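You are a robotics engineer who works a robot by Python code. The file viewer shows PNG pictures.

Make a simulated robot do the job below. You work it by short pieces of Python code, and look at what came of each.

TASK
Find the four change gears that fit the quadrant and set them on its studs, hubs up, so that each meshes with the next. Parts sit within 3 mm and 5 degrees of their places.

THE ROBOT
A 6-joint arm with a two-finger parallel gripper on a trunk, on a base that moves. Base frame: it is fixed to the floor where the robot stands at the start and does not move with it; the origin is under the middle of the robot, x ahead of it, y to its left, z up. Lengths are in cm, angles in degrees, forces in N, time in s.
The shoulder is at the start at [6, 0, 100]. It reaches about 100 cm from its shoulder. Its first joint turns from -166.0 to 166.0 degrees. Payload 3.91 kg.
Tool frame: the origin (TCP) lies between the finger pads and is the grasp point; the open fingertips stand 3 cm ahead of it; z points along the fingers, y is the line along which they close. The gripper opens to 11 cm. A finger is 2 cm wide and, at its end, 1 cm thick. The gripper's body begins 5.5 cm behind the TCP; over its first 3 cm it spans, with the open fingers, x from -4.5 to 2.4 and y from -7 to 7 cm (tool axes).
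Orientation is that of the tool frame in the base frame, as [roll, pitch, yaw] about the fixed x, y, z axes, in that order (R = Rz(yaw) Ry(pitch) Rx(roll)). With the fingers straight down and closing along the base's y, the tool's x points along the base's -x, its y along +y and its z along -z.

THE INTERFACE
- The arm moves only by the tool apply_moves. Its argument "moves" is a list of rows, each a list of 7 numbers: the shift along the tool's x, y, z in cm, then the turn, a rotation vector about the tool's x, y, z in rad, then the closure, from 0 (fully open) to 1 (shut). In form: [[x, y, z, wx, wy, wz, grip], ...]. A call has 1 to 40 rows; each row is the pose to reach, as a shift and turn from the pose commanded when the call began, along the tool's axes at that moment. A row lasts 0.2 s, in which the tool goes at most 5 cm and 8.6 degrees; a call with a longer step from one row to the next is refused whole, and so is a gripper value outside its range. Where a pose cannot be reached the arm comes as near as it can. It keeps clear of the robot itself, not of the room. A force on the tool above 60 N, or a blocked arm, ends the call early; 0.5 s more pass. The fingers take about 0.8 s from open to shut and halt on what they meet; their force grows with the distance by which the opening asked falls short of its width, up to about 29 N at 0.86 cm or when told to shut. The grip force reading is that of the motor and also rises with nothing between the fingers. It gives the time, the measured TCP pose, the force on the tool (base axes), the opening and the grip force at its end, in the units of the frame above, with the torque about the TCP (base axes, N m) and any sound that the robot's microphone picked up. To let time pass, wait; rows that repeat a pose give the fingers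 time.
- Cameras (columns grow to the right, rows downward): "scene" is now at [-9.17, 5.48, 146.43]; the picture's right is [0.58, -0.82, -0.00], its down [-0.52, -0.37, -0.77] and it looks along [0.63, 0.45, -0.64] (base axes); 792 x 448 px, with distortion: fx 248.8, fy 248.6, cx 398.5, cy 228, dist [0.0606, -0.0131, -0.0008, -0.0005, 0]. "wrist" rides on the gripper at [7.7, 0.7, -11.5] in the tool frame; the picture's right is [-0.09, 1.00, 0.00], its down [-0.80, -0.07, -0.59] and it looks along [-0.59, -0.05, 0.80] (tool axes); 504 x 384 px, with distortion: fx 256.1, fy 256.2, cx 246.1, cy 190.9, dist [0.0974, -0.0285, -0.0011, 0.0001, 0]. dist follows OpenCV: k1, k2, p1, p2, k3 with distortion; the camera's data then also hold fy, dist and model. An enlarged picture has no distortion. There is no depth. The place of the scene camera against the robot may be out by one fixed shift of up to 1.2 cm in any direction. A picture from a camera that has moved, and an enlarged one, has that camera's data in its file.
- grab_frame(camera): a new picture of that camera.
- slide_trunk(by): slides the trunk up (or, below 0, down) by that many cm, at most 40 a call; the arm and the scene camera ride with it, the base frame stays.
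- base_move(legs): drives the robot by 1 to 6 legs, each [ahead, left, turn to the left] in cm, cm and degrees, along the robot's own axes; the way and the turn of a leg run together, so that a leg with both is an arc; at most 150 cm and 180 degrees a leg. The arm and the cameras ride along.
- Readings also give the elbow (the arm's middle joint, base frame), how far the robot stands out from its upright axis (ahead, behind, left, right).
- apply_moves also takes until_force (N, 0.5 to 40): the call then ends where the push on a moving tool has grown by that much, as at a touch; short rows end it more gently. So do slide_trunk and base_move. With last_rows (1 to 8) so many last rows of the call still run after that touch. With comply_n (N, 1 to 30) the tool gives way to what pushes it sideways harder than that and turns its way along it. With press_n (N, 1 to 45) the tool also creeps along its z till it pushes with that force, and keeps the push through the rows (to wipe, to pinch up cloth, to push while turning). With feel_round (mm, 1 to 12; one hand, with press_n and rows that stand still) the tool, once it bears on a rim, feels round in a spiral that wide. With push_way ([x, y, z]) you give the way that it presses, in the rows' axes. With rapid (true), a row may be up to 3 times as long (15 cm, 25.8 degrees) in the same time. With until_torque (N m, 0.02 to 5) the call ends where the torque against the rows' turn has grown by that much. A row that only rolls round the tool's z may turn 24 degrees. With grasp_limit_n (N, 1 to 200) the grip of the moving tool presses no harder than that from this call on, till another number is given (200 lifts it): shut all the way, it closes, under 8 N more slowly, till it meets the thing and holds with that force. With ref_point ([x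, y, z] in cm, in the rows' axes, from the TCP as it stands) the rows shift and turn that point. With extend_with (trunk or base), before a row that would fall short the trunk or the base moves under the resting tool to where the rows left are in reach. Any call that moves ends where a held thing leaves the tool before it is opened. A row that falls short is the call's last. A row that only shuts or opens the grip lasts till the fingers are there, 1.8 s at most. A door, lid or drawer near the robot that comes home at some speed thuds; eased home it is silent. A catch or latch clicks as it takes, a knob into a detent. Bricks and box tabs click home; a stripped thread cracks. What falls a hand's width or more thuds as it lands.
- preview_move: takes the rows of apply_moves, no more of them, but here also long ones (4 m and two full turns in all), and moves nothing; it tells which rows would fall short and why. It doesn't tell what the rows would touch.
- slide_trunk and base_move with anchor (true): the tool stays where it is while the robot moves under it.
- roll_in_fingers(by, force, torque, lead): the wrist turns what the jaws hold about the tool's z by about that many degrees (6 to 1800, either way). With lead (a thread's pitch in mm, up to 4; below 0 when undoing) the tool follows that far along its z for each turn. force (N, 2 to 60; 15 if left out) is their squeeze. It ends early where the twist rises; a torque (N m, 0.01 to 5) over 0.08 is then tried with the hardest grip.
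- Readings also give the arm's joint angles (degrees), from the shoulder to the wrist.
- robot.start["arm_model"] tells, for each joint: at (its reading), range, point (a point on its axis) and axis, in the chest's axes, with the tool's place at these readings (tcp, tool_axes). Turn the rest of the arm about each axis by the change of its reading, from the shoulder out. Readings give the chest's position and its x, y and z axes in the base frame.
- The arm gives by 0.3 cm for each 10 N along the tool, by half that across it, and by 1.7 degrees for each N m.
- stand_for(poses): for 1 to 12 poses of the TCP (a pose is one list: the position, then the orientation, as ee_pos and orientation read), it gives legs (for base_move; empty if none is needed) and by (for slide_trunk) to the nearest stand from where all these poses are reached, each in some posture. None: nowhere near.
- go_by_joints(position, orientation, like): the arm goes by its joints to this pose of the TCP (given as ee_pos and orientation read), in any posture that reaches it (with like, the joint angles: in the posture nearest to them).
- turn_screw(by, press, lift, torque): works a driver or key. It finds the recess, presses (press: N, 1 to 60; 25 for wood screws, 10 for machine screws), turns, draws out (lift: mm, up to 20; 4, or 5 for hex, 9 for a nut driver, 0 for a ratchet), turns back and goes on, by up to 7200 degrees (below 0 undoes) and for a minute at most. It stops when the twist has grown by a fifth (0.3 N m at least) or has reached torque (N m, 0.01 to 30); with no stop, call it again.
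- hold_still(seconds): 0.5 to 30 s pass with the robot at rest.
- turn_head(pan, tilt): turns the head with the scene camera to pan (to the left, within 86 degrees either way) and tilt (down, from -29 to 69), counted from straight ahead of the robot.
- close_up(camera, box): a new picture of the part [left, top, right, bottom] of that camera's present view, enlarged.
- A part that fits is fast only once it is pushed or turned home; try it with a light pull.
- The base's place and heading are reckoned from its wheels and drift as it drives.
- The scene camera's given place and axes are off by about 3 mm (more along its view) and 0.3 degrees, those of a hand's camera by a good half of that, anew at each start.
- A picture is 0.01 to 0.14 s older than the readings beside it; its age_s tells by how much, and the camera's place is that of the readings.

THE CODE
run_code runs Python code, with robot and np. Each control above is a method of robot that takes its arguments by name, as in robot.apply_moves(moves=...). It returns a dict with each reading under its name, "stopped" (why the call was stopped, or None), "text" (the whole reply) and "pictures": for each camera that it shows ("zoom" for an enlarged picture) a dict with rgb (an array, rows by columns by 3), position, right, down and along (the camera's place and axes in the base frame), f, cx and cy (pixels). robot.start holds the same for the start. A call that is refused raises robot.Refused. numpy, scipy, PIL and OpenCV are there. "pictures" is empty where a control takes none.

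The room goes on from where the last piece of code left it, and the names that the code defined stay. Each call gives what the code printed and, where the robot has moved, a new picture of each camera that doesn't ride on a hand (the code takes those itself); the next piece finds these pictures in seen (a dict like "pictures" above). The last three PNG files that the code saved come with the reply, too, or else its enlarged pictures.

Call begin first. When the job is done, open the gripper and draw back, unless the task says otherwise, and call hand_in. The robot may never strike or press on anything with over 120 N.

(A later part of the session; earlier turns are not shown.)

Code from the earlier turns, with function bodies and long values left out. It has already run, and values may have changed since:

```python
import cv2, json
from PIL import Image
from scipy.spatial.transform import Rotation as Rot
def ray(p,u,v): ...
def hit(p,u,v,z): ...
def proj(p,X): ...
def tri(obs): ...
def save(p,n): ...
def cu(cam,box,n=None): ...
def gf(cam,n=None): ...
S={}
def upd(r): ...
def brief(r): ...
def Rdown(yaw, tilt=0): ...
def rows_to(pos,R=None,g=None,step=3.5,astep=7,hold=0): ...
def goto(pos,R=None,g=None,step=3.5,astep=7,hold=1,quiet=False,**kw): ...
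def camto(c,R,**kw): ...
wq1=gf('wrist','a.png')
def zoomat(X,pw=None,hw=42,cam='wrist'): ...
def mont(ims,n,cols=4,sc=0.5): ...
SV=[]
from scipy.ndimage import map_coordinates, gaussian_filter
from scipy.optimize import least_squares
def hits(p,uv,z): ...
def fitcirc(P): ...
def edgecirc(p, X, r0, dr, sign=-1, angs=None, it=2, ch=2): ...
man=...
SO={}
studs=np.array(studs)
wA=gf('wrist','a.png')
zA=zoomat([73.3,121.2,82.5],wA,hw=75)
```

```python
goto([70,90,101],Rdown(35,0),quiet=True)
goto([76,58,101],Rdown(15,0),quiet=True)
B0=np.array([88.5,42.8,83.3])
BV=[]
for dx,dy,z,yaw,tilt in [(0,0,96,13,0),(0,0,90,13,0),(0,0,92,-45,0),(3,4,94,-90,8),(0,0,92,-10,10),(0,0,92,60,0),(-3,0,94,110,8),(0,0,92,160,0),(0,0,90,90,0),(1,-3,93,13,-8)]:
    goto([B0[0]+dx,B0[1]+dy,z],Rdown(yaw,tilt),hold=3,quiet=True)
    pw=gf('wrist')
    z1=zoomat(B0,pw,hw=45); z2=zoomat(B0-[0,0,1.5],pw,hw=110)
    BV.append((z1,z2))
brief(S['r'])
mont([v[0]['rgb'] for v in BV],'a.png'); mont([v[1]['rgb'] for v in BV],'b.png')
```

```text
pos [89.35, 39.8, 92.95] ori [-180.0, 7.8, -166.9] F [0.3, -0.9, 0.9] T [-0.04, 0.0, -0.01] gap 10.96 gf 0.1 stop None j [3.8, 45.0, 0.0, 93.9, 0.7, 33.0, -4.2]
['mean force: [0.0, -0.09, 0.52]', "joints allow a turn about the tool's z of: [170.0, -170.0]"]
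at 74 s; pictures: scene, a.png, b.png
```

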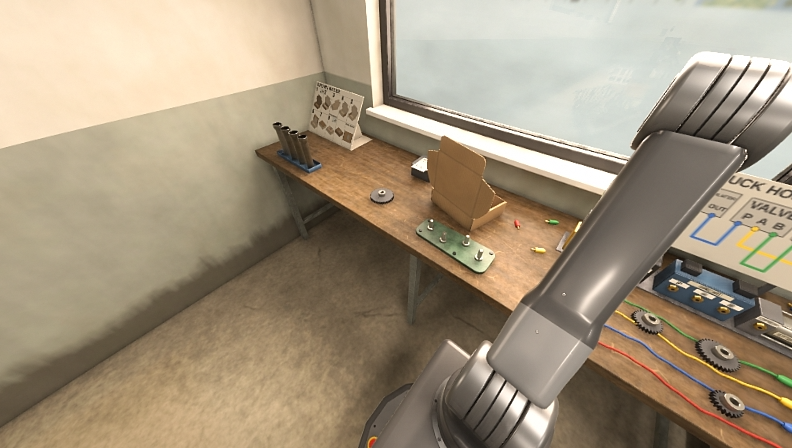

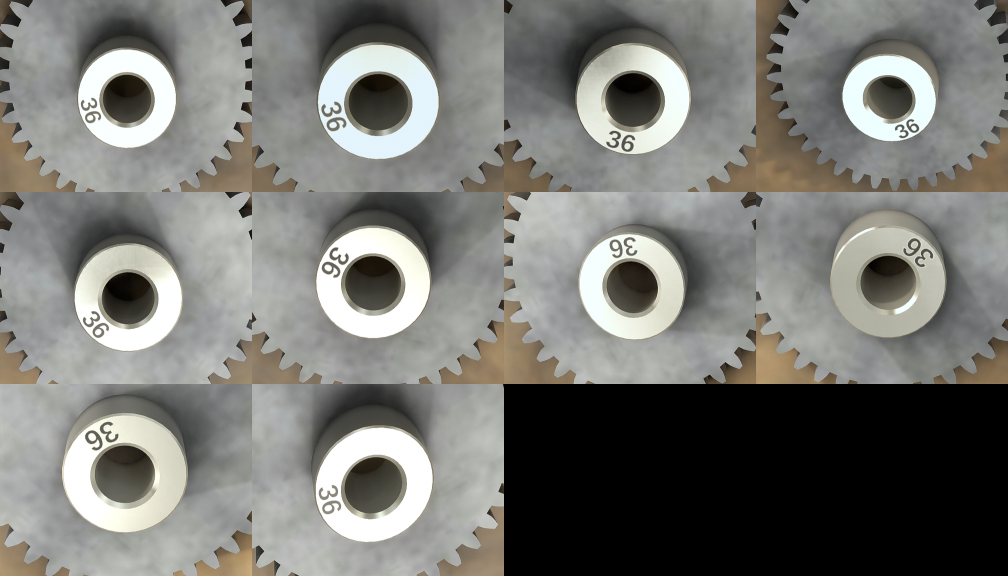

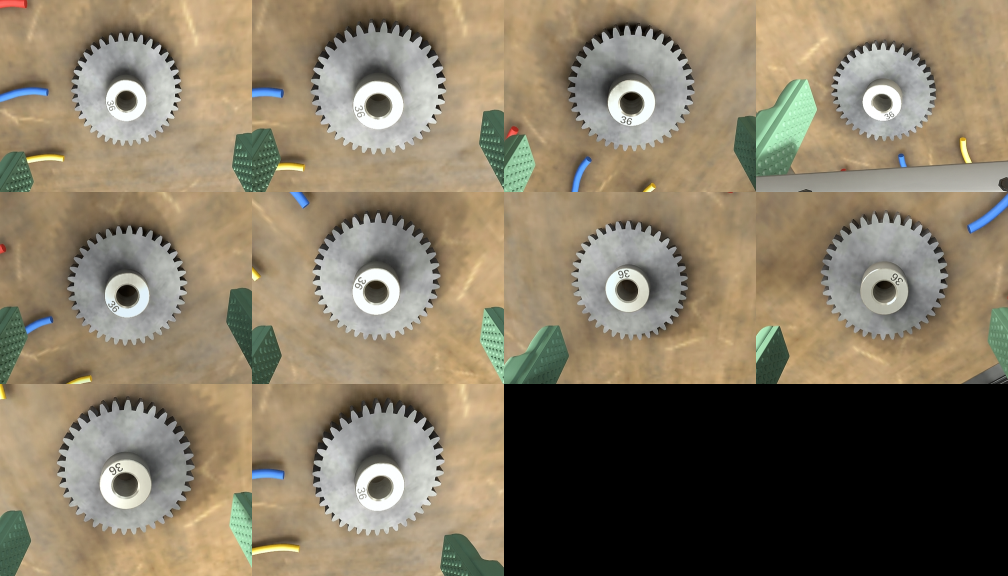

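```python
manB=[(127,98),(378,101),(633,99),(889,98),(128,297),(373,283),(632,286),(888,284),(125,475),(374,485)]
BO=[]
for i,(u,v) in enumerate(manB):
    z=BV[i][0]; u=(u%252)*2; v=(v%192)*2
    X0=hit(z,u,v,83.3)
    X,r_,e=edgecirc(z,X0,1.72,0.25,ch=0)
    X2,r2,e2=edgecirc(z,X,0.92,0.15,sign=1,ch=0)
    print(i,X.round(3),round(r_,3),round(e,4),X2.round(3),round(r2,3),round(e2,4))
    BO.append((z,*proj(z,X)[0],r_))
print(tri([b[:3] for b in BO]))
for b in BO:
    z=b[0]; print((z['R'].T@(z['position']-z['tcp'])).round(3),(z['R'].T@z['along']).round(4),(z['R'].T@z['right']).round(4))
```

```text
0 [88.689 42.857 83.3  ] 1.642 0.0008 [88.688 42.856 83.3  ] 0.929 0.0027
1 [88.767 42.843 83.3  ] 1.64 0.0041 [88.766 42.842 83.3  ] 0.929 0.0022
2 [88.692 42.689 83.3  ] 1.63 0.0041 [88.707 42.765 83.3  ] 0.854 0.0124
3 [88.742 42.632 83.3  ] 1.633 0.0041 [88.742 42.63  83.3  ] 0.924 0.0026
4 [88.888 42.764 83.3  ] 1.638 0.0043 [88.916 42.819 83.3  ] 0.871 0.0115
5 [88.59 42.68 83.3 ] 1.633 0.0005 [88.589 42.68  83.3  ] 0.925 0.0021
6 [88.432 42.834 83.3  ] 1.638 0.0043 [88.421 42.8   83.3  ] 0.806 0.002
7 [88.51  42.619 83.3  ] 1.656 0.0088 [88.522 42.595 83.3  ] 0.802 0.0015
8 [88.536 42.735 83.3  ] 1.641 0.0067 [88.593 42.699 83.3  ] 0.864 0.0137
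9 [88.775 42.745 83.3  ] 1.642 0.0042 [88.776 42.745 83.3  ] 0.927 0.0026
(array([88.63094111, 42.72821797, 83.48945932]), [array([-7.2, -0.8]), array([-7. , -4.7]), array([-1.4,  0.4]), array([-8.2, -0.1]), array([ -6.5, -12.3]), array([-0.5,  9.2]), array([-12.6,  -7. ]), array([-10.5,   0.8]), array([-7.2,  5.8]), array([ 2.9, -4.3])])
[  7.697   0.602 -11.516] [-0.5934 -0.0513  0.8033] [-8.610e-02  9.963e-01 -1.000e-04]
[  7.677   0.729 -11.501] [-0.5915 -0.0534  0.8046] [-9.040e-02  9.959e-01 -3.000e-04]
[  7.572   0.626 -11.38 ] [-0.5926 -0.0528  0.8038] [-0.0886  0.996   0.    ]
[  7.613   0.761 -11.545] [-0.5919 -0.0509  0.8043] [-8.600e-02  9.963e-01 -5.000e-04]
[  7.637   0.599 -11.427] [-0.5935 -0.0505  0.8034] [-8.530e-02  9.963e-01 -4.000e-04]
[  7.981   0.581 -11.374] [-0.5945 -0.0512  0.8025] [-0.0878  0.9962 -0.0016]
[  7.825   0.739 -11.416] [-0.5924 -0.0534  0.8039] [-8.91e-02  9.96e-01  5.00e-04]
[  7.759   0.777 -11.289] [-0.5939 -0.0512  0.8028] [-8.620e-02  9.962e-01 -2.000e-04]
[  7.77    0.71  -11.457] [-0.5919 -0.0517  0.8044] [-8.730e-02  9.962e-01 -3.000e-04]
[  7.581   0.56  -11.485] [-0.5944 -0.0527  0.8024] [-8.810e-02  9.961e-01  3.000e-04]
at 74 s; pictures: none, as the robot has not moved
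```

```python
def rel(r,p):
    R=Rot.from_euler('xyz',r['orientation'],degrees=True).as_matrix()
    return (R.T@(p['position']-np.array(r['ee_pos']))).round(3)
r=robot.grab_frame(camera='wrist'); print(r['text']); print(r.keys()); print(r['pictures']['wrist']['position'])
for k in range(3):
    r=robot.hold_still(seconds=0.6); p=gf('wrist'); print(r['ee_pos'],r['orientation'],p['position'],rel(r,p))
for k in range(4):
    r=upd(robot.apply_moves(moves=[[0,0,-1,0,0,0,0],[0,0,0,0,0,0,0],[0,0,0,0,0,0,0],[0,0,0,0,0,0,0]])); p=gf('wrist'); 
    z=zoomat(B0,p,hw=45); X,r_,e=edgecirc(z,[88.75,42.75,83.3],1.64,0.25,ch=0)
    print(r['ee_pos'],r['orientation'],p['position'],rel(r,p),X.round(3),proj(z,X).round(1)-[z['cx'],z['cy']])
```

```text
taken
dict_keys(['stopped', 'text', 'taken', 'pictures'])
[ 80.39  38.29 103.3 ]
[89.35, 39.8, 92.95] [-180.0, 7.8, -166.8] [ 80.39  38.29 103.3 ] [  7.58    0.576 -11.485]
[89.35, 39.8, 92.95] [-180.0, 7.8, -166.8] [ 80.39  38.29 103.29] [  7.581   0.576 -11.475]
[89.35, 39.8, 92.95] [-180.0, 7.8, -166.8] [ 80.39  38.29 103.29] [  7.581   0.576 -11.475]
[89.37, 39.96, 93.01] [-180.0, 7.8, -166.8] [ 80.39  38.51 103.24] [  7.602   0.639 -11.367] [88.716 42.827 83.3  ] [[ 205.8 -545.1]]
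[89.4, 39.94, 92.98] [-180.0, 7.8, -166.8] [ 80.27  38.3  103.21] [  7.789   0.488 -11.393] [88.625 42.644 83.3  ] [[ 205.2 -539.8]]
[89.38, 39.81, 93.15] [-180.0, 7.8, -166.8] [ 80.35  38.3  103.3 ] [  7.674   0.592 -11.296] [88.694 42.734 83.3  ] [[ 212.5 -543.1]]
[89.35, 39.72, 92.95] [-180.0, 7.8, -166.8] [ 80.33  38.26 103.26] [  7.632   0.638 -11.452] [88.712 42.745 83.3  ] [[ 215.5 -536.8]]
at 80 s; pictures: scene, 138_zoom.png, 141_zoom.png, 144_zoom.png
```

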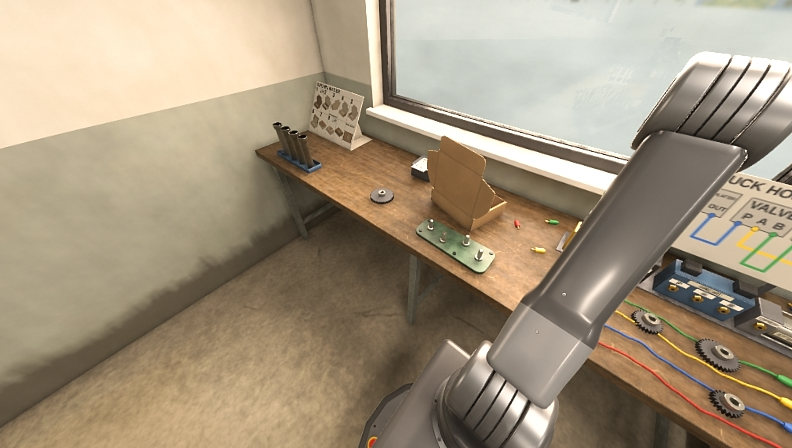

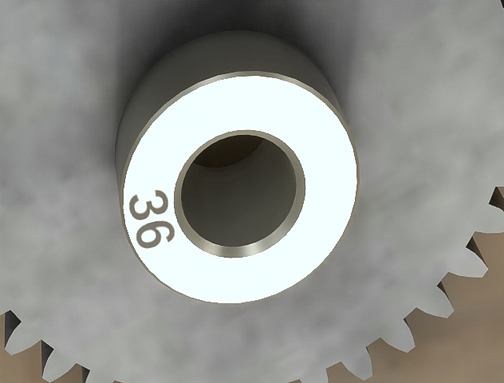

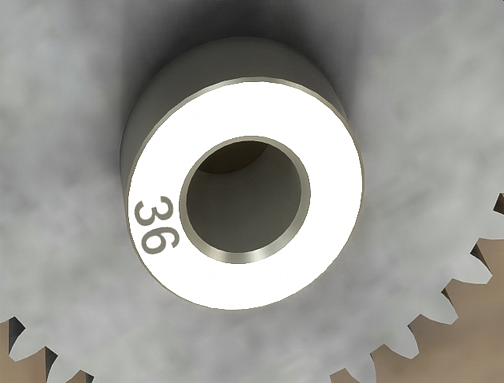

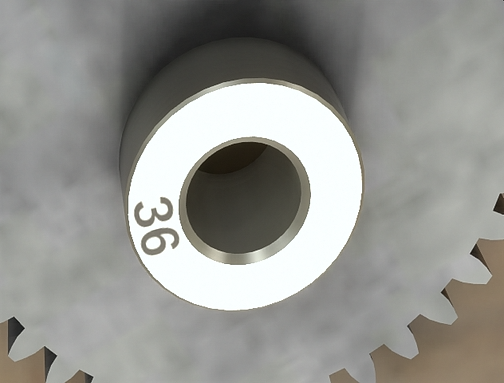

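```python
from scipy.optimize import minimize
MOD=0.25
def outline(N,thin=0.02):
    rp=N*MOD/2; rb=rp*np.cos(np.radians(20)); inv=lambda a:np.tan(a)-a
    def half(r):
        return (np.pi*MOD/2-thin)/(2*rp)+inv(np.radians(20))-inv(np.arccos(min(1,rb/r)))
    pts=[];nr=[]
    pol=lambda r,a:np.array([r*np.cos(a),r*np.sin(a)])
    for k in range(N):
        a0=2*np.pi*k/N
        for s in(1,-1):
            for r in np.linspace(rp-0.8*MOD,rp+0.85*MOD,5):
                p=pol(r,a0+s*half(r)); q=pol(r+1e-3,a0+s*half(r+1e-3)); t=(q-p)/np.linalg.norm(q-p)
                pts.append(p); nr.append(s*np.array([-t[1],t[0]]))
        pts.append(pol(rp+MOD,a0)); nr.append(pol(1,a0))
        for _ in range(2):
            pts.append(pol(rp-1.25*MOD,a0+np.pi/N)); nr.append(pol(1,a0+np.pi/N))
    return np.array(pts),np.array(nr)
def gpts(N,X,ph,tilt=(0,0),P=None):
    if P is None: P=outline(N)[0]
    R=Rot.from_rotvec([tilt[0],tilt[1],0]).as_matrix()@Rot.from_euler('z',ph).as_matrix()
    return np.c_[P,np.zeros(len(P))]@R.T+X
def gscore(g,p,N,P,Nn,X,ph,tilt=(0,0),e=0.03):
    a=proj(p,gpts(N,X,ph,tilt,P-e*Nn)); b=proj(p,gpts(N,X,ph,tilt,P+e*Nn))
    ok=(a.min(1)>0)&(a[:,0]<g.shape[1]-1)&(a[:,1]<g.shape[0]-1)
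    d=np.stack([map_coordinates(g[...,c],[a[:,1],a[:,0]],order=1,mode='nearest')-map_coordinates(g[...,c],[b[:,1],b[:,0]],order=1,mode='nearest') for c in range(3)],1)
    return np.mean(np.tanh(np.linalg.norm(d,axis=1)/45)*ok)
def gearfit(p,N,X0,zr=(0,),free='xyz',ph0=None):
    P,Nn=outline(N); g=gaussian_filter(p['rgb'].astype(float),(0.8,0.8,0)); X0=np.array(X0,float)
    phs=np.linspace(0,2*np.pi/N,16,endpoint=False) if ph0 is None else [ph0]
    best=max((gscore(g,p,N,P,Nn,X0+[0,0,dz],ph,e=0.05),dz,ph) for dz in zr for ph in phs)
    rp=N*MOD/2
    def un(q):
        X=X0+[q[0],q[1],best[1]+(q[2] if 'z' in free else 0)]
        return X,best[2]+q[3]/rp,((q[4]/rp,q[5]/rp) if 't' in free else (0,0))
    q=np.zeros(6)
    for e,s in((0.06,0.05),(0.03,0.02)):
        f=minimize(lambda q:-gscore(g,p,N,P,Nn,*un(q),e=e),q,method='Nelder-Mead',options=dict(initial_simplex=np.vstack([q,q+np.eye(6)*s]),xatol=2e-3,fatol=1e-4,maxfev=500)); q=f.x
    X,ph,t=un(q)
    return X,ph%(2*np.pi/N),t,-f.fun
def overlay(p,pts,sc=2,im=None,col=(255,0,0)):
    if im is None: im=cv2.resize(p['rgb'],None,fx=sc,fy=sc,interpolation=cv2.INTER_CUBIC)
    for u,v in proj(p,pts): cv2.circle(im,(int(round((u+.5)*sc-.5)),int(round((v+.5)*sc-.5))),1,col,-1)
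    return im
GO=[]
for i in (0,1,2,3,5,7,8,9):
    z=BV[i][1]; Xh=hit(*BO[i][:3],83.49)
    X,ph,t,s=gearfit(z,36,[Xh[0],Xh[1],81.5],zr=np.arange(-0.6,0.7,0.1))
    GO.append((z,*proj(z,X)[0]))
    print(i,Xh.round(2),X.round(3),round(np.degrees(ph),2),round(s,2))
print(tri(GO))
Image.fromarray(overlay(z,gpts(36,X,ph))).save('a.png')
```

```text
0 [88.63 42.85 83.49] [88.76  42.861 81.458] 3.3 0.94
1 [88.68 42.83 83.49] [88.848 42.851 81.508] 3.22 0.95
2 [88.64 42.75 83.49] [88.77  42.595 81.393] 3.2 0.92
3 [88.77 42.72 83.49] [88.683 42.473 81.322] 3.22 0.9
5 [88.55 42.62 83.49] [88.659 42.766 81.412] 3.25 0.94
7 [88.58 42.59 83.49] [88.369 42.67  81.378] 3.27 0.9
8 [88.53 42.65 83.49] [88.535 42.816 81.496] 3.19 0.92
9 [88.7  42.7  83.49] [88.854 42.788 81.504] 3.23 0.95
(array([88.63205639, 42.71347389, 81.88163878]), [array([-3.1, -0.4]), array([-3.1, -2.3]), array([-0.7,  0. ]), array([-3.,  0.]), array([-0.3,  3. ]), array([-4.1, -1. ]), array([-3.1,  1.6]), array([ 0.6, -2.1])])
at 80 s; pictures: a.png
```

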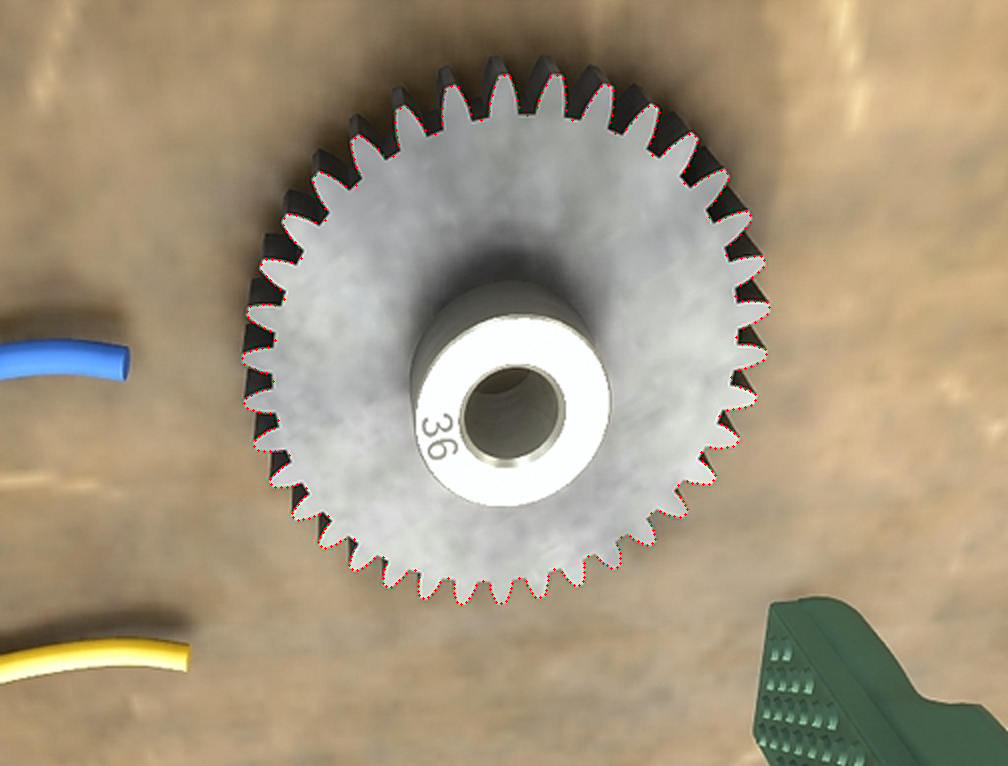

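```python
Gfits=[]
for i in range(10):
    z=BV[i][1]; Xh=hit(*BO[i][:3],83.49)
    X,ph,t,s=gearfit(z,36,[Xh[0],Xh[1],81.5],zr=np.arange(-0.6,0.7,0.1),ph0=np.radians(3.22)); Gfits.append((z,X))
def corr(p,c):
    # c: shift (3) and turn (3) of the camera in its own axes
    C=np.stack([p['right'],p['down'],p['along']],1); C2=C@Rot.from_rotvec(c[3:6]).as_matrix()
    q=dict(p); q['position']=np.array(p['position'])+C@c[:3]; q['right'],q['down'],q['along']=C2.T
    return q
def camc(p,X): return np.stack([p['right'],p['down'],p['along']])@(np.array(X)-p['position'])
def res(x):
    c=x[:6]; G=x[6:9]; hz=x[9]; st=np.c_[x[10:18].reshape(4,2),np.full(4,x[18])]; dp=x[19:].reshape(-1,3)
    out=[c[:3]/0.15,c[3:]/0.003,dp.ravel()/0.07]
    for i,(z,X) in enumerate(Gfits):
        q=corr(z,c); q['position']=q['position']+dp[i]
        out.append((camc(q,G)-camc(z,X))/[0.015,0.015,0.04])
        q=corr(BO[i][0],c); q['position']=q['position']+dp[i]
        out.append((proj(q,[G[0],G[1],hz])[0]-BO[i][1:3])/1.0)
    for (i,j),(z,u,v) in SO.items():
        q=corr(z,c); q['position']=q['position']+dp[10+i]
        out.append((proj(q,st[j])[0]-[u,v])/1.5)
    return np.concatenate(out)
x0=np.r_[np.zeros(6),88.63,42.72,81.6,83.3,studs[:,:2].ravel(),86,np.zeros(45)]
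f=least_squares(res,x0); x=f.x; sd=np.sqrt(np.diag(np.linalg.inv(f.jac.T@f.jac)))
print(2*f.cost,len(f.fun)-len(x)); print(x[:3].round(3),np.degrees(x[3:6]).round(3),sd[:3].round(3),np.degrees(sd[3:6]).round(3))
print(x[6:10].round(3),sd[6:10].round(3)); CC=x[:6].copy()
studs=np.c_[x[10:18].reshape(4,2),np.full(4,x[18])]; print(studs.round(3),sd[10:19].round(3)); print(np.linalg.norm(np.diff(studs[:,:2],axis=0),axis=1))
G36=x[6:9].copy(); HZ=x[9]; dpv=x[19:].reshape(-1,3); print(dpv.std(0))
# collars
for (i,j) in [(0,1),(1,1),(1,2),(2,0),(3,3),(3,2),(0,2)]:
    q=corr(SV[i][j],CC); q['position']=q['position']+dpv[10+i]
    g=gaussian_filter(q['rgb'][...,2].astype(float),1.0); best=[]
    a=np.linspace(0,2*np.pi,72,endpoint=False); U=np.c_[np.cos(a),np.sin(a),0*a]
    for zz in np.arange(81.5,83.5,0.05):
        for rr in np.arange(1.1,1.6,0.02):
            C=np.r_[studs[j,:2],zz]; A=proj(q,C+U*(rr-.03)); Bq=proj(q,C+U*(rr+.03))
            best.append((np.mean(np.tanh((map_coordinates(g,A.T[::-1],order=1)-map_coordinates(g,Bq.T[::-1],order=1))/40)),zz,rr))
    print(i,j,np.round(max(best),2))
```

```text
35.12436233231534 69
[-0.045 -0.193 -0.058] [-0.004 -0.117 -0.092] [0.049 0.088 0.109] [0.143 0.115 0.14 ]
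[88.633 42.68  81.376 82.979] [0.025 0.025 0.129 0.13 ]
[[76.772 90.303 85.882]
 [76.083 82.226 85.882]
 [81.959 75.568 85.882]
 [80.456 67.879 85.882]] [0.061 0.08  0.05  0.049 0.069 0.043 0.067 0.064 0.168]
[8.10597467 8.87987972 7.83490971]
[0.04384249 0.04749417 0.0407341 ]
0 1 [ 0.74 82.15  1.4 ]
1 1 [ 0.81 82.15  1.4 ]
1 2 [ 0.74 82.1   1.4 ]
2 0 [ 0.74 82.05  1.4 ]
3 3 [ 0.74 82.25  1.38]
3 2 [ 0.7 82.1  1.4]
0 2 [ 0.66 82.1   1.38]
at 80 s; pictures: none, as the robot has not moved
```

```python
def wz(X,hw=45,pw=None):
    if pw is None: pw=gf('wrist')
    return corr(zoomat(X,corr(pw,CC),hw=hw),CC)
def rel_move(d,n=None,g=None,w=(0,0,0),hold=2,quiet=False,**kw):
    # d, w in base axes (w in degrees)
    if g is not None: S['g']=g
    dt=S['R'].T@np.array(d,float); wt=S['R'].T@np.radians(w)
    if n is None: n=int(max(1,np.ceil(np.linalg.norm(dt)/2),np.ceil(np.linalg.norm(w)/5)))
    rows=[[float(x) for x in list(dt*k/n)+list(wt*k/n)+[S['g']]] for k in range(1,n+1)]; rows+= [rows[-1]]*hold
    r=upd(robot.apply_moves(moves=rows,**kw))
    if not quiet or r['stopped']: brief(r)
    return r
print(hit(corr(wq1,CC),269,186,80.2),hit(corr(wq1,CC),460,182,80.2))
goto([G36[0],G36[1],88],Rdown(5,0),g=0.48,hold=4)
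z=wz(G36,hw=125); X,ph,t,s=gearfit(z,36,G36,ph0=np.radians(3.22)); print(X,np.degrees(ph),s,S['pos'])
goto([G36[0],G36[1],85.3],Rdown(5,0),step=1,hold=2)
pw=gf('wrist','a.png')
r=rel_move([0,0,-1.5],n=15,hold=0,until_force=3)
pw=gf('wrist','b.png')
```

```text
[89.32172368 79.73885519 80.2       ] [ 90.89230467 106.17728358  80.2       ]
pos [88.74, 42.69, 88.0] ori [-179.8, 0.0, -175.2] F [0.0, -0.2, 0.6] T [0.02, 0.01, 0.02] gap 5.74 gf 0.1 stop None j [0.0, 52.4, 0.0, 90.2, -0.3, 37.2, 8.7]
['mean force: [0.25, 0.03, -0.09]', "joints allow a turn about the tool's z of: [160.0, -180.0]"]
[88.6088227  42.64835891 81.36642641] 3.316434185781625 0.839677510396443 [88.74 42.69 88.  ]
pos [88.63, 42.95, 85.4] ori [-180.0, 0.1, -174.7] F [0.8, -0.2, -0.7] T [0.0, -0.03, -0.01] gap 5.74 gf 0.1 stop None j [0.0, 55.5, 0.0, 90.0, 0.0, 34.2, 8.0]
['mean force: [0.27, -0.07, 0.05]', "joints allow a turn about the tool's z of: [160.0, -180.0]"]
pos [88.61, 42.84, 84.4] ori [-180.0, 0.1, -174.7] F [-0.7, 0.3, -0.4] T [0.0, -0.03, -0.03] gap 5.74 gf 0.0 stop stopped in row 12: the force on the tool changed by as much as was asked; the commanded pose now lies on the row's line, as far along as the tool got j [0.0, 56.6, 0.0, 90.0, 0.0, 33.2, 8.0]
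["joints allow a turn about the tool's z of: [160.0, -180.0]", "stopped in row 12: the force on the tool changed by as much as was asked; the commanded pose now lies on the row's line, as far along as the tool got"]
at 85 s; pictures: scene, a.png, b.png
```

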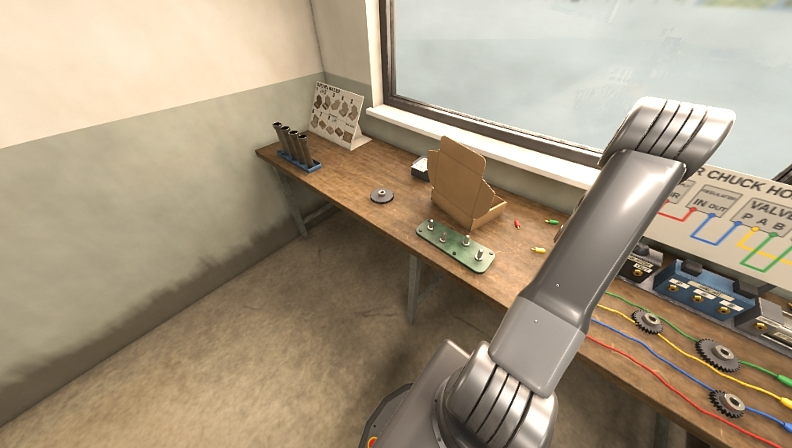

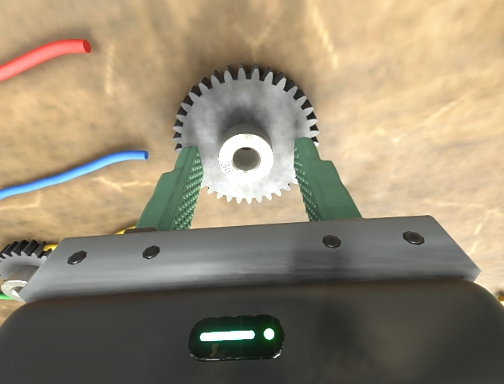

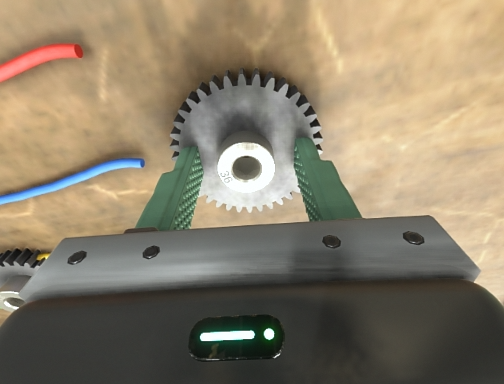

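```python
allz=[v[0] for v in BV]+[v[0] for v in SV]
CT_pos=np.mean([z['R'].T@(z['position']-z['tcp']) for z in allz],0)
CT_R=Rot.from_matrix([z['R'].T@np.stack([z['right'],z['down'],z['along']],1) for z in allz]).mean().as_matrix()
print(CT_pos)
CT_pos=CT_pos+CT_R@CC[:3]; CT_R=CT_R@Rot.from_rotvec(CC[3:]).as_matrix(); print(CT_pos)
def intool(p,X): return CT_pos+CT_R@camc(p,X)
def fromtool(p,T):
    C=np.stack([p['right'],p['down'],p['along']],1); return p['position']+C@(CT_R.T@(np.array(T)-CT_pos))
def Rtool(p): return np.stack([p['right'],p['down'],p['along']],1)@CT_R.T
rel_move([0,0,0.15])
z=wz(G36,hw=125); X,ph,t,s=gearfit(z,36,G36,ph0=np.radians(3.22)); T=intool(z,X); print(X,np.degrees(ph),s,T)
d=S['R']@np.array([T[0],T[1],0]); d[2]=0
rel_move(d)
z=wz(G36,hw=125); X,ph,t,s=gearfit(z,36,G36,ph0=np.radians(3.22)); T=intool(z,X); print(X,np.degrees(ph),s,T)
rel_move([0,0,0],g=0.64,hold=1)
rel_move([0,0,0],g=1.0,hold=4)
rel_move([0,0,3],n=5,hold=4)
z=wz(G36+[0,0,3],hw=125); X,ph,t,s=gearfit(z,36,G36+[0,0,3],free='xyzt'); T=intool(z,X); print(X,np.degrees(ph),np.degrees(t),s,T)
Image.fromarray(overlay(z,gpts(36,X,ph,t))).save('a.png')
```

```text
[  7.69611229   0.62388742 -11.42499365]
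[  7.88908819   0.59617982 -11.35687514]
pos [88.55, 42.85, 84.44] ori [-180.0, 0.1, -174.7] F [-0.3, -0.2, -0.2] T [-0.01, 0.0, 0.0] gap 5.74 gf 0.1 stop None j [0.0, 56.5, 0.0, 90.0, 0.0, 33.2, 8.0]
['mean force: [-0.03, -0.33, 0.14]', "joints allow a turn about the tool's z of: [160.0, -180.0]"]
[88.63276231 42.7108123  81.36164605] 3.292264079195029 0.757195104965534 [ 0.04147557 -0.10697533  3.10049479]
pos [88.75, 42.73, 84.57] ori [-180.0, 0.1, -174.7] F [0.1, 0.0, -0.2] T [0.02, 0.0, -0.02] gap 5.74 gf 0.0 stop None j [0.1, 56.5, 0.0, 89.9, 0.0, 33.3, 7.9]
['mean force: [0.05, -0.24, -0.27]', "joints allow a turn about the tool's z of: [160.0, -180.0]"]
[88.68095433 42.72862809 81.36180519] 3.2994063419100312 0.736341930009499 [ 0.07168889 -0.02830628  3.13459671]
pos [88.53, 42.67, 84.47] ori [-180.0, 0.0, -174.7] F [-0.4, -0.7, 1.4] T [0.0, 0.0, -0.01] gap 3.94 gf 0.0 stop None j [0.1, 56.5, 0.0, 90.0, 0.0, 33.3, 7.9]
['mean force: [0.01, 0.12, -0.16]', "joints allow a turn about the tool's z of: [160.0, -180.0]"]
pos [88.66, 42.53, 84.52] ori [-179.9, 0.0, -174.7] F [-0.3, 0.6, -0.5] T [-0.04, -0.03, -0.01] gap 3.32 gf 28.8 stop None j [0.2, 56.5, 0.0, 89.9, -0.2, 33.4, 8.0]
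['mean force: [0.28, 0.19, 0.03]', "joints allow a turn about the tool's z of: [160.0, -180.0]"]
pos [88.66, 42.6, 87.67] ori [-180.0, 0.0, -174.7] F [0.3, 0.4, -5.9] T [-0.03, 0.01, 0.0] gap 3.32 gf 28.7 stop None j [0.2, 52.7, 0.0, 90.3, 0.0, 36.8, 7.8]
['mean force: [-0.02, 0.0, -6.82]', "joints allow a turn about the tool's z of: [160.0, -180.0]"]
[88.55067141 42.50470405 84.5857728 ] 2.946033976937089 [ 0.17131823 -0.12777788] 0.721685191006599 [ 0.0317923  -0.09155023  3.11511504]
at 91 s; pictures: scene, a.png
```

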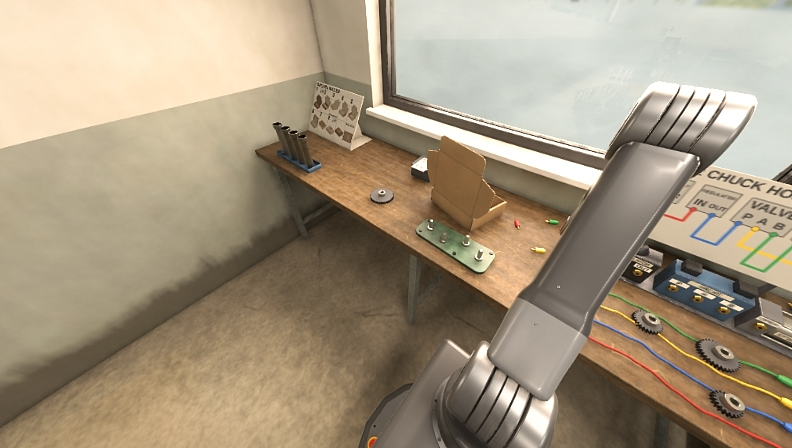

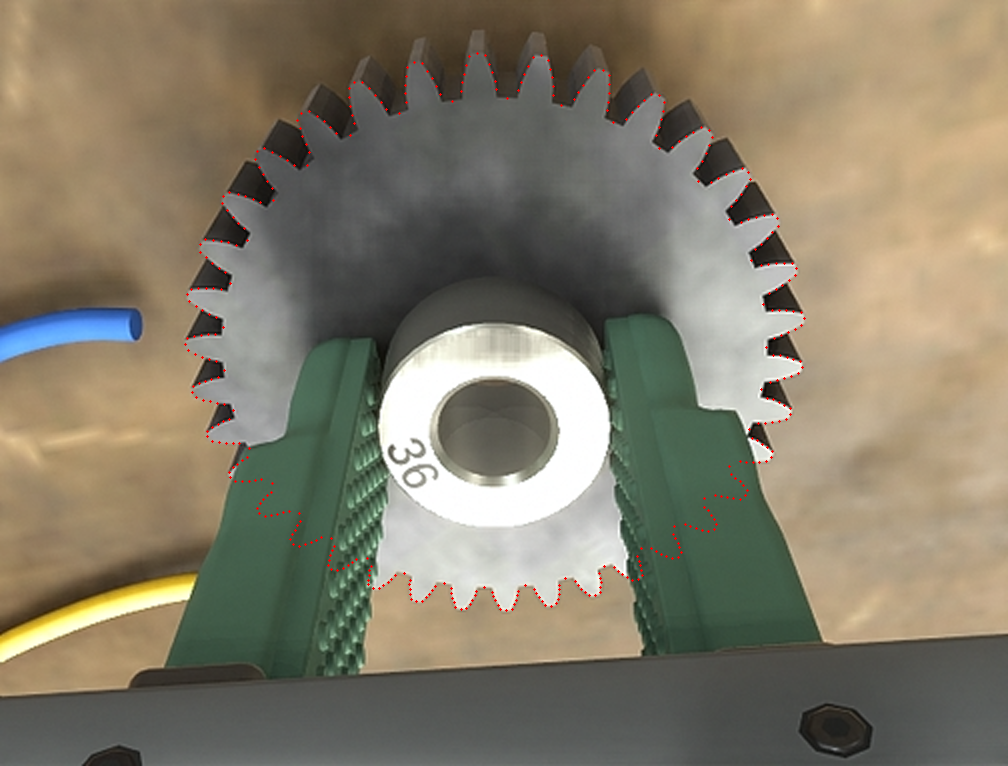

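```python
T36=T.copy()
goto([G36[0],G36[1],94],step=2,quiet=True)
goto([studs[3,0],studs[3,1],93.5],Rdown(5,0),step=2.5,hold=3,quiet=True)
goto([studs[3,0],studs[3,1],91.0],Rdown(5,0),step=1,hold=3)
pw=gf('wrist','a.png')
def studoff(js,pw,ims=None):
    out=[]
    for j in js:
        z=wz(studs[j],hw=45,pw=pw)
        X,r_,e=edgecirc(z,studs[j],0.58,0.25,it=3)
        print('stud',j,(X-studs[j]).round(3),round(r_,3),round(e,4)); out.append(X-studs[j])
        if ims is not None:
            a=np.linspace(0,6.283,40); ims.append(overlay(z,X+r_*np.c_[np.cos(a),np.sin(a),0*a],sc=1))
    return np.array(out)
ims=[]; o=studoff([1,2],pw,ims); mont(ims,'b.png',cols=2,sc=1)
z=wz(S['pos']-[0,0,3.1],hw=125,pw=pw); X,ph,t,s=gearfit(z,36,fromtool(z,T36),free='xyzt'); print(X,np.degrees(ph),np.degrees(t),s,intool(z,X),X-studs[3])
```

```text
pos [88.6, 42.7, 93.56] ori [-180.0, 0.0, -174.7] F [-0.2, 0.6, 0.0] T [-0.03, -0.02, 0.0] gap 0.0 gf 21.0 stop stopped in row 5: the held thing left the tool; the commanded pose is now the measured one j [0.1, 45.9, 0.0, 90.3, 0.0, 43.6, 7.9]
["joints allow a turn about the tool's z of: [160.0, -180.0]", 'stopped in row 5: the held thing left the tool; the commanded pose is now the measured one']
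pos [80.48, 68.15, 90.88] ori [180.0, 0.0, -175.2] F [-0.7, 0.0, -0.4] T [-0.02, -0.01, 0.02] gap 0.0 gf 20.6 stop None j [-30.5, 50.0, 0.0, 87.5, -0.1, 42.4, 39.1]
['mean force: [-0.23, 0.25, 0.11]', "joints allow a turn about the tool's z of: [130.0, -210.0]"]
stud 1 [-0.033  0.132  0.   ] 0.615 0.0103
stud 2 [0.044 0.116 0.   ] 0.589 0.0126
[80.19164126 68.33650753 88.51847618] 5.090200033458637 [-0.84777055  8.54562057] 0.13491875803637235 [0.21083352 0.28787884 2.39778462] [-0.26403644  0.45776194  2.63643923]
at 97 s; pictures: scene, a.png, b.png
```

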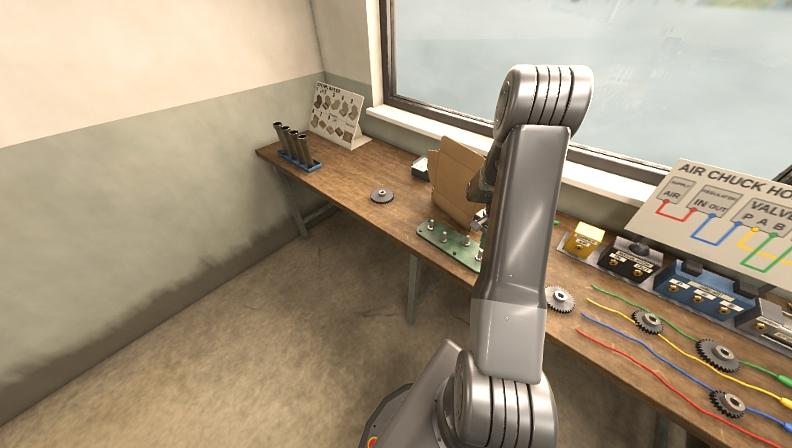

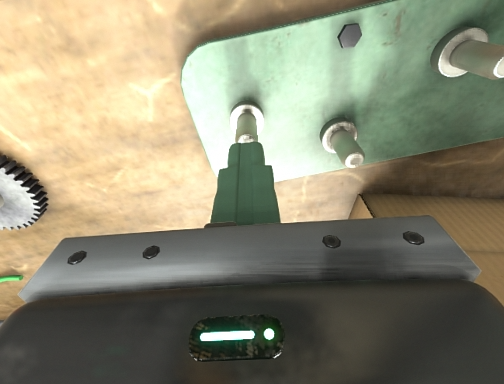

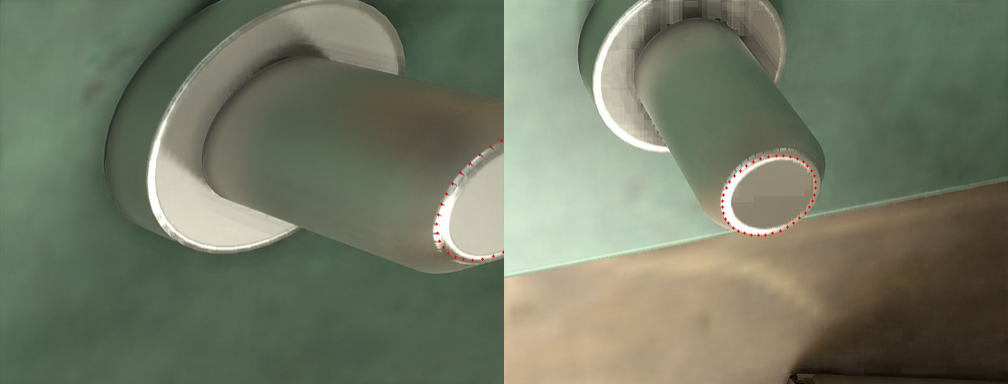

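```python
goto([studs[3,0],studs[3,1],95],Rdown(5,0),step=2,quiet=True)
goto([G36[0],G36[1],93],Rdown(5,0),g=0.48,hold=3)
pw=gf('wrist','a.png')
z=wz(G36,hw=125,pw=pw)
Xh,r_,e=edgecirc(z,[G36[0],G36[1],HZ],1.63,0.8,ch=0,it=4); print(Xh,r_,e)
X,ph,t,s=gearfit(z,36,[Xh[0],Xh[1],G36[2]],free='xyzt'); print(X,np.degrees(ph),np.degrees(t),s)
Image.fromarray(overlay(z,gpts(36,X,ph,t))).save('b.png')
```

```text
pos [89.1, 42.69, 92.89] ori [179.9, 0.3, -175.2] F [0.1, -0.2, -0.1] T [-0.03, -0.02, 0.0] gap 5.66 gf 0.2 stop None j [0.3, 46.9, 0.0, 89.4, 0.0, 43.3, 8.1]
['mean force: [0.1, -0.29, -0.22]', "joints allow a turn about the tool's z of: [160.0, -180.0]"]
[88.373501   42.36446233 82.97865995] 1.6748263963808037 0.009256657484793318
[88.36983537 42.36074227 81.44282504] 0.5861819755531357 [ 0.02904673 -0.31068915] 0.9204518993065384
at 101 s; pictures: scene, a.png, b.png
```

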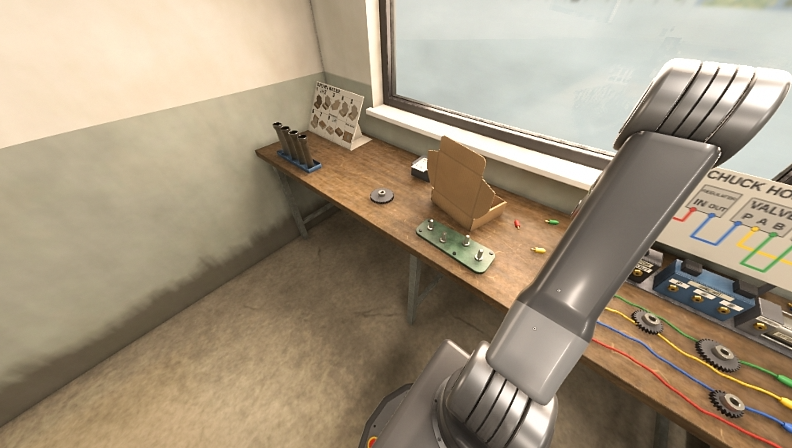

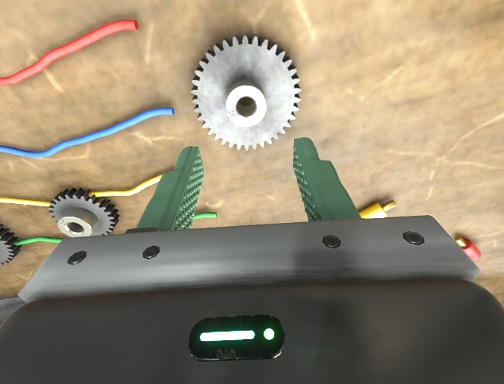

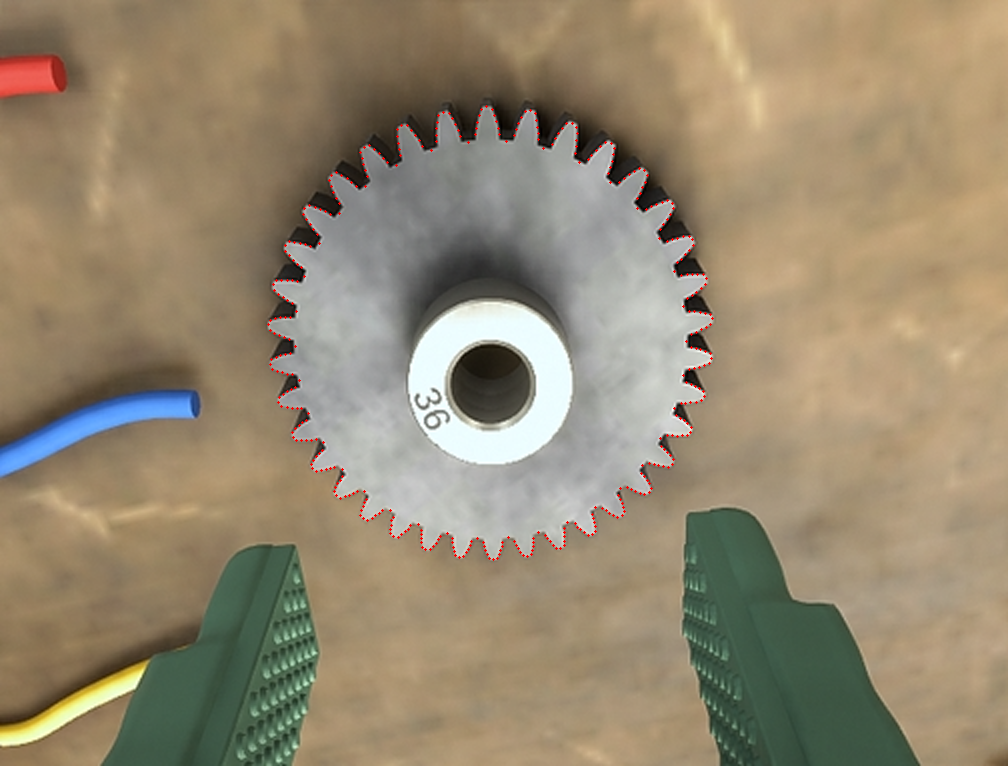

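```python
class Halt(Exception): pass
def chk(r):
    if r['stopped']: raise Halt(r['stopped'])
    return r
G36=np.array([X[0],X[1],81.38])
def seegear(N,X0,hw=125,free='xyz',ph0=None,zr=(0,),pic=None):
    z=wz(X0,hw=hw); X,ph,t,s=gearfit(z,N,X0,free=free,ph0=ph0,zr=zr); T=intool(z,X)
    print('gear',N,X.round(3),'ph',round(np.degrees(ph),2),'tilt',np.degrees(t).round(2),'s',round(s,2),'tool',T.round(3))
    if pic: Image.fromarray(overlay(z,gpts(N,X,ph,t))).save(pic)
    return dict(z=z,X=X,ph=ph,t=t,s=s,T=T)
def centre(N,X0,hw=125,k=2):
    for _ in range(k):
        g=seegear(N,X0,hw); X0=g['X']
        d=S['R']@np.array([g['T'][0],g['T'][1],0]); d[2]=0
        if np.linalg.norm(d)<0.06: break
        chk(rel_move(d,quiet=True))
    return g
chk(goto([G36[0],G36[1],87],Rdown(5,0),step=2,hold=2,quiet=True))
g=centre(36,G36,k=1)
chk(rel_move([0,0,-(g['T'][2]-3.8)],n=3,quiet=True))
g=centre(36,g['X'])
rel_move([0,0,0],g=0.64,hold=1,quiet=True)
rel_move([0,0,0],g=1.0,hold=5)
for k in range(8):
    r=rel_move([0,0,-0.1],hold=3,quiet=True)
    print(k,r['ee_pos'],[l for l in r['text'].split('\n') if 'mean' in l],r['finger_gap'],r['grip_force'])
    if r['ft_force'][2]>25: break
g=seegear(36,g['X'])
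```

```text
gear 36 [88.314 42.332 81.323] ph 0.46 tilt [0. 0.] s 0.79 tool [-0.144  0.06   5.354]
gear 36 [88.255 42.471 81.351] ph 0.53 tilt [0. 0.] s 0.76 tool [-0.185  0.005  3.99 ]
gear 36 [88.33  42.349 81.355] ph 0.5 tilt [0. 0.] s 0.75 tool [ 0.058 -0.068  3.94 ]
pos [88.33, 42.47, 85.3] ori [179.9, 0.0, -174.9] F [-1.1, 2.6, -1.2] T [0.01, 0.03, 0.01] gap 3.26 gf 29.1 stop None j [0.3, 55.3, 0.0, 90.5, 0.1, 34.1, 7.7]
['mean force: [-0.33, 1.39, 0.2]', "joints allow a turn about the tool's z of: [160.0, -180.0]"]
0 [88.33, 42.47, 85.3] ['mean force: [-1.33, 2.54, 1.56]'] 3.26 28.8
1 [88.33, 42.48, 85.3] ['mean force: [-3.19, 0.47, 4.8]'] 3.26 29.1
2 [88.33, 42.48, 85.3] ['mean force: [-2.11, 1.87, 7.34]'] 3.26 28.7
3 [88.33, 42.47, 85.3] ['mean force: [-2.2, 2.28, 9.77]'] 3.26 29.1
4 [88.33, 42.47, 85.3] ['mean force: [-2.59, 2.63, 12.66]'] 3.26 29.1
5 [88.33, 42.47, 85.29] ['mean force: [-2.42, 2.15, 14.6]'] 3.26 29.0
6 [88.33, 42.47, 85.29] ['mean force: [-2.83, 2.23, 16.49]'] 3.26 28.9
7 [88.41, 42.5, 85.28] ['mean force: [-2.41, 1.24, 17.99]'] 3.26 29.0
gear 36 [88.48  42.352 81.382] ph 0.14 tilt [0. 0.] s 0.76 tool [ 0.015 -0.092  3.847]
at 116 s; pictures: scene, 185_zoom.png, 188_zoom.png, 201_zoom.png
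```

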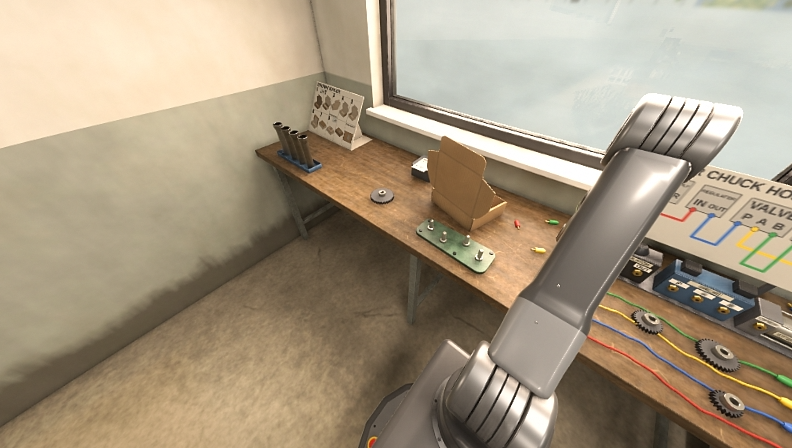

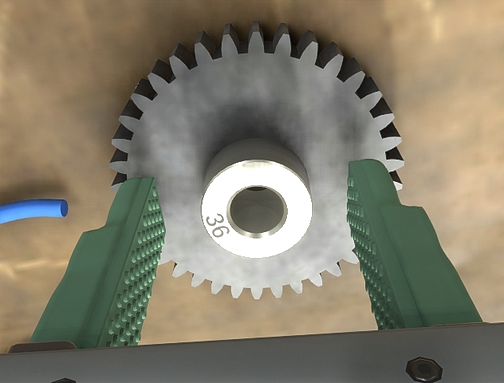

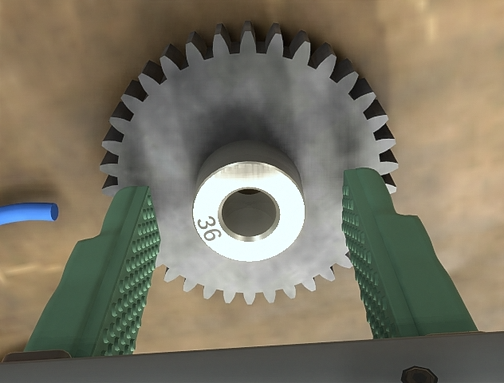

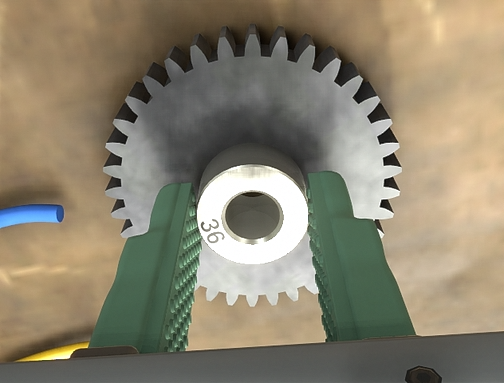

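```python
rel_move([0,0,0.75],n=3,quiet=True)
rel_move([0,0,0],g=0.55,hold=3,quiet=True)
g=centre(36,g['X'])
r=rel_move([0,0,-1.5],n=15,hold=0,until_force=3,quiet=True)
rel_move([0,0,0.08],quiet=True)
g=seegear(36,g['X'])
rel_move([0,0,0],g=0.64,hold=1,quiet=True)
chk(rel_move([0,0,0],g=1.0,hold=6))
chk(rel_move([0,0,0.6],n=4,hold=4))
g=seegear(36,fromtool(gf('wrist'),g['T']),free='xyzt')
r=chk(robot.hold_still(seconds=6)); brief(r)
g=seegear(36,g['X'],free='xyzt')
for k in range(2):
    chk(rel_move([0,0,1.2],n=2,hold=2,quiet=True)); chk(rel_move([0,0,-1.2],n=2,hold=2,quiet=True))
    g=seegear(36,g['X'],free='xyzt',pic='a.png')
brief(S['r'])
```

```text
gear 36 [88.421 42.277 81.413] ph 0.1 tilt [0. 0.] s 0.77 tool [ 0.017 -0.085  3.888]
gear 36 [88.486 42.315 81.483] ph 0.16 tilt [0. 0.] s 0.75 tool [-0.037  0.059  3.933]
pos [88.41, 42.19, 84.34] ori [180.0, 0.0, -174.9] F [0.3, 0.6, 0.5] T [-0.04, -0.04, 0.04] gap 4.96 gf 0.1 stop stopped in row 12: the force on the tool changed by as much as was asked; the commanded pose now lies on the row's line, as far along as the tool got j [0.6, 56.5, 0.0, 90.2, 0.1, 33.1, 7.4]
["joints allow a turn about the tool's z of: [160.0, -180.0]", "stopped in row 12: the force on the tool changed by as much as was asked; the commanded pose now lies on the row's line, as far along as the tool got"]
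gear 36 [88.438 42.26  81.476] ph 0.13 tilt [0. 0.] s 0.75 tool [0.028 0.058 3.031]
pos [88.53, 42.38, 84.4] ori [179.9, 0.0, -174.9] F [2.3, 1.1, -0.4] T [0.02, -0.06, -0.01] gap 3.28 gf 28.8 stop None j [0.6, 56.5, 0.0, 90.1, 0.1, 33.3, 7.5]
['mean force: [1.45, 0.76, 0.19]', "joints allow a turn about the tool's z of: [160.0, -180.0]"]
pos [88.58, 42.41, 84.87] ori [179.8, 0.0, -174.9] F [-0.3, 0.3, -7.1] T [-0.04, 0.0, 0.01] gap 3.28 gf 29.3 stop None j [0.5, 56.0, 0.0, 90.2, 0.1, 33.8, 7.5]
['mean force: [0.24, 0.23, -7.34]', "joints allow a turn about the tool's z of: [160.0, -180.0]"]
gear 36 [88.631 42.591 81.768] ph 5.08 tilt [-0.92  0.37] s 0.34 tool [-0.107  0.273  3.12 ]
pos [88.58, 42.41, 84.86] ori [179.8, 0.0, -174.9] F [-0.2, -0.1, -7.0] T [0.03, 0.02, 0.01] gap 3.28 gf 28.9 stop None j [0.5, 56.0, 0.0, 90.2, 0.1, 33.8, 7.5]
['mean force: [-0.03, 0.06, -7.21]']
gear 36 [88.625 42.582 81.841] ph 5.25 tilt [-1.5   1.46] s 0.33 tool [-0.099  0.264  3.039]
gear 36 [88.656 42.502 81.921] ph 4.97 tilt [-0.73  0.26] s 0.32 tool [-0.121  0.274  3.168]
gear 36 [88.55  42.622 81.831] ph 5.2 tilt [ 2.2 -0.2] s 0.32 tool [-0.168  0.272  3.211]
pos [88.45, 42.48, 85.02] ori [179.8, 0.0, -174.9] F [0.1, 0.0, -6.6] T [0.0, 0.01, 0.02] gap 3.28 gf 29.1 stop None j [0.4, 55.7, 0.0, 90.4, 0.1, 33.9, 7.6]
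['mean force: [-0.01, 0.12, -7.17]', "joints allow a turn about the tool's z of: [160.0, -180.0]"]
at 138 s; pictures: scene, a.png
```

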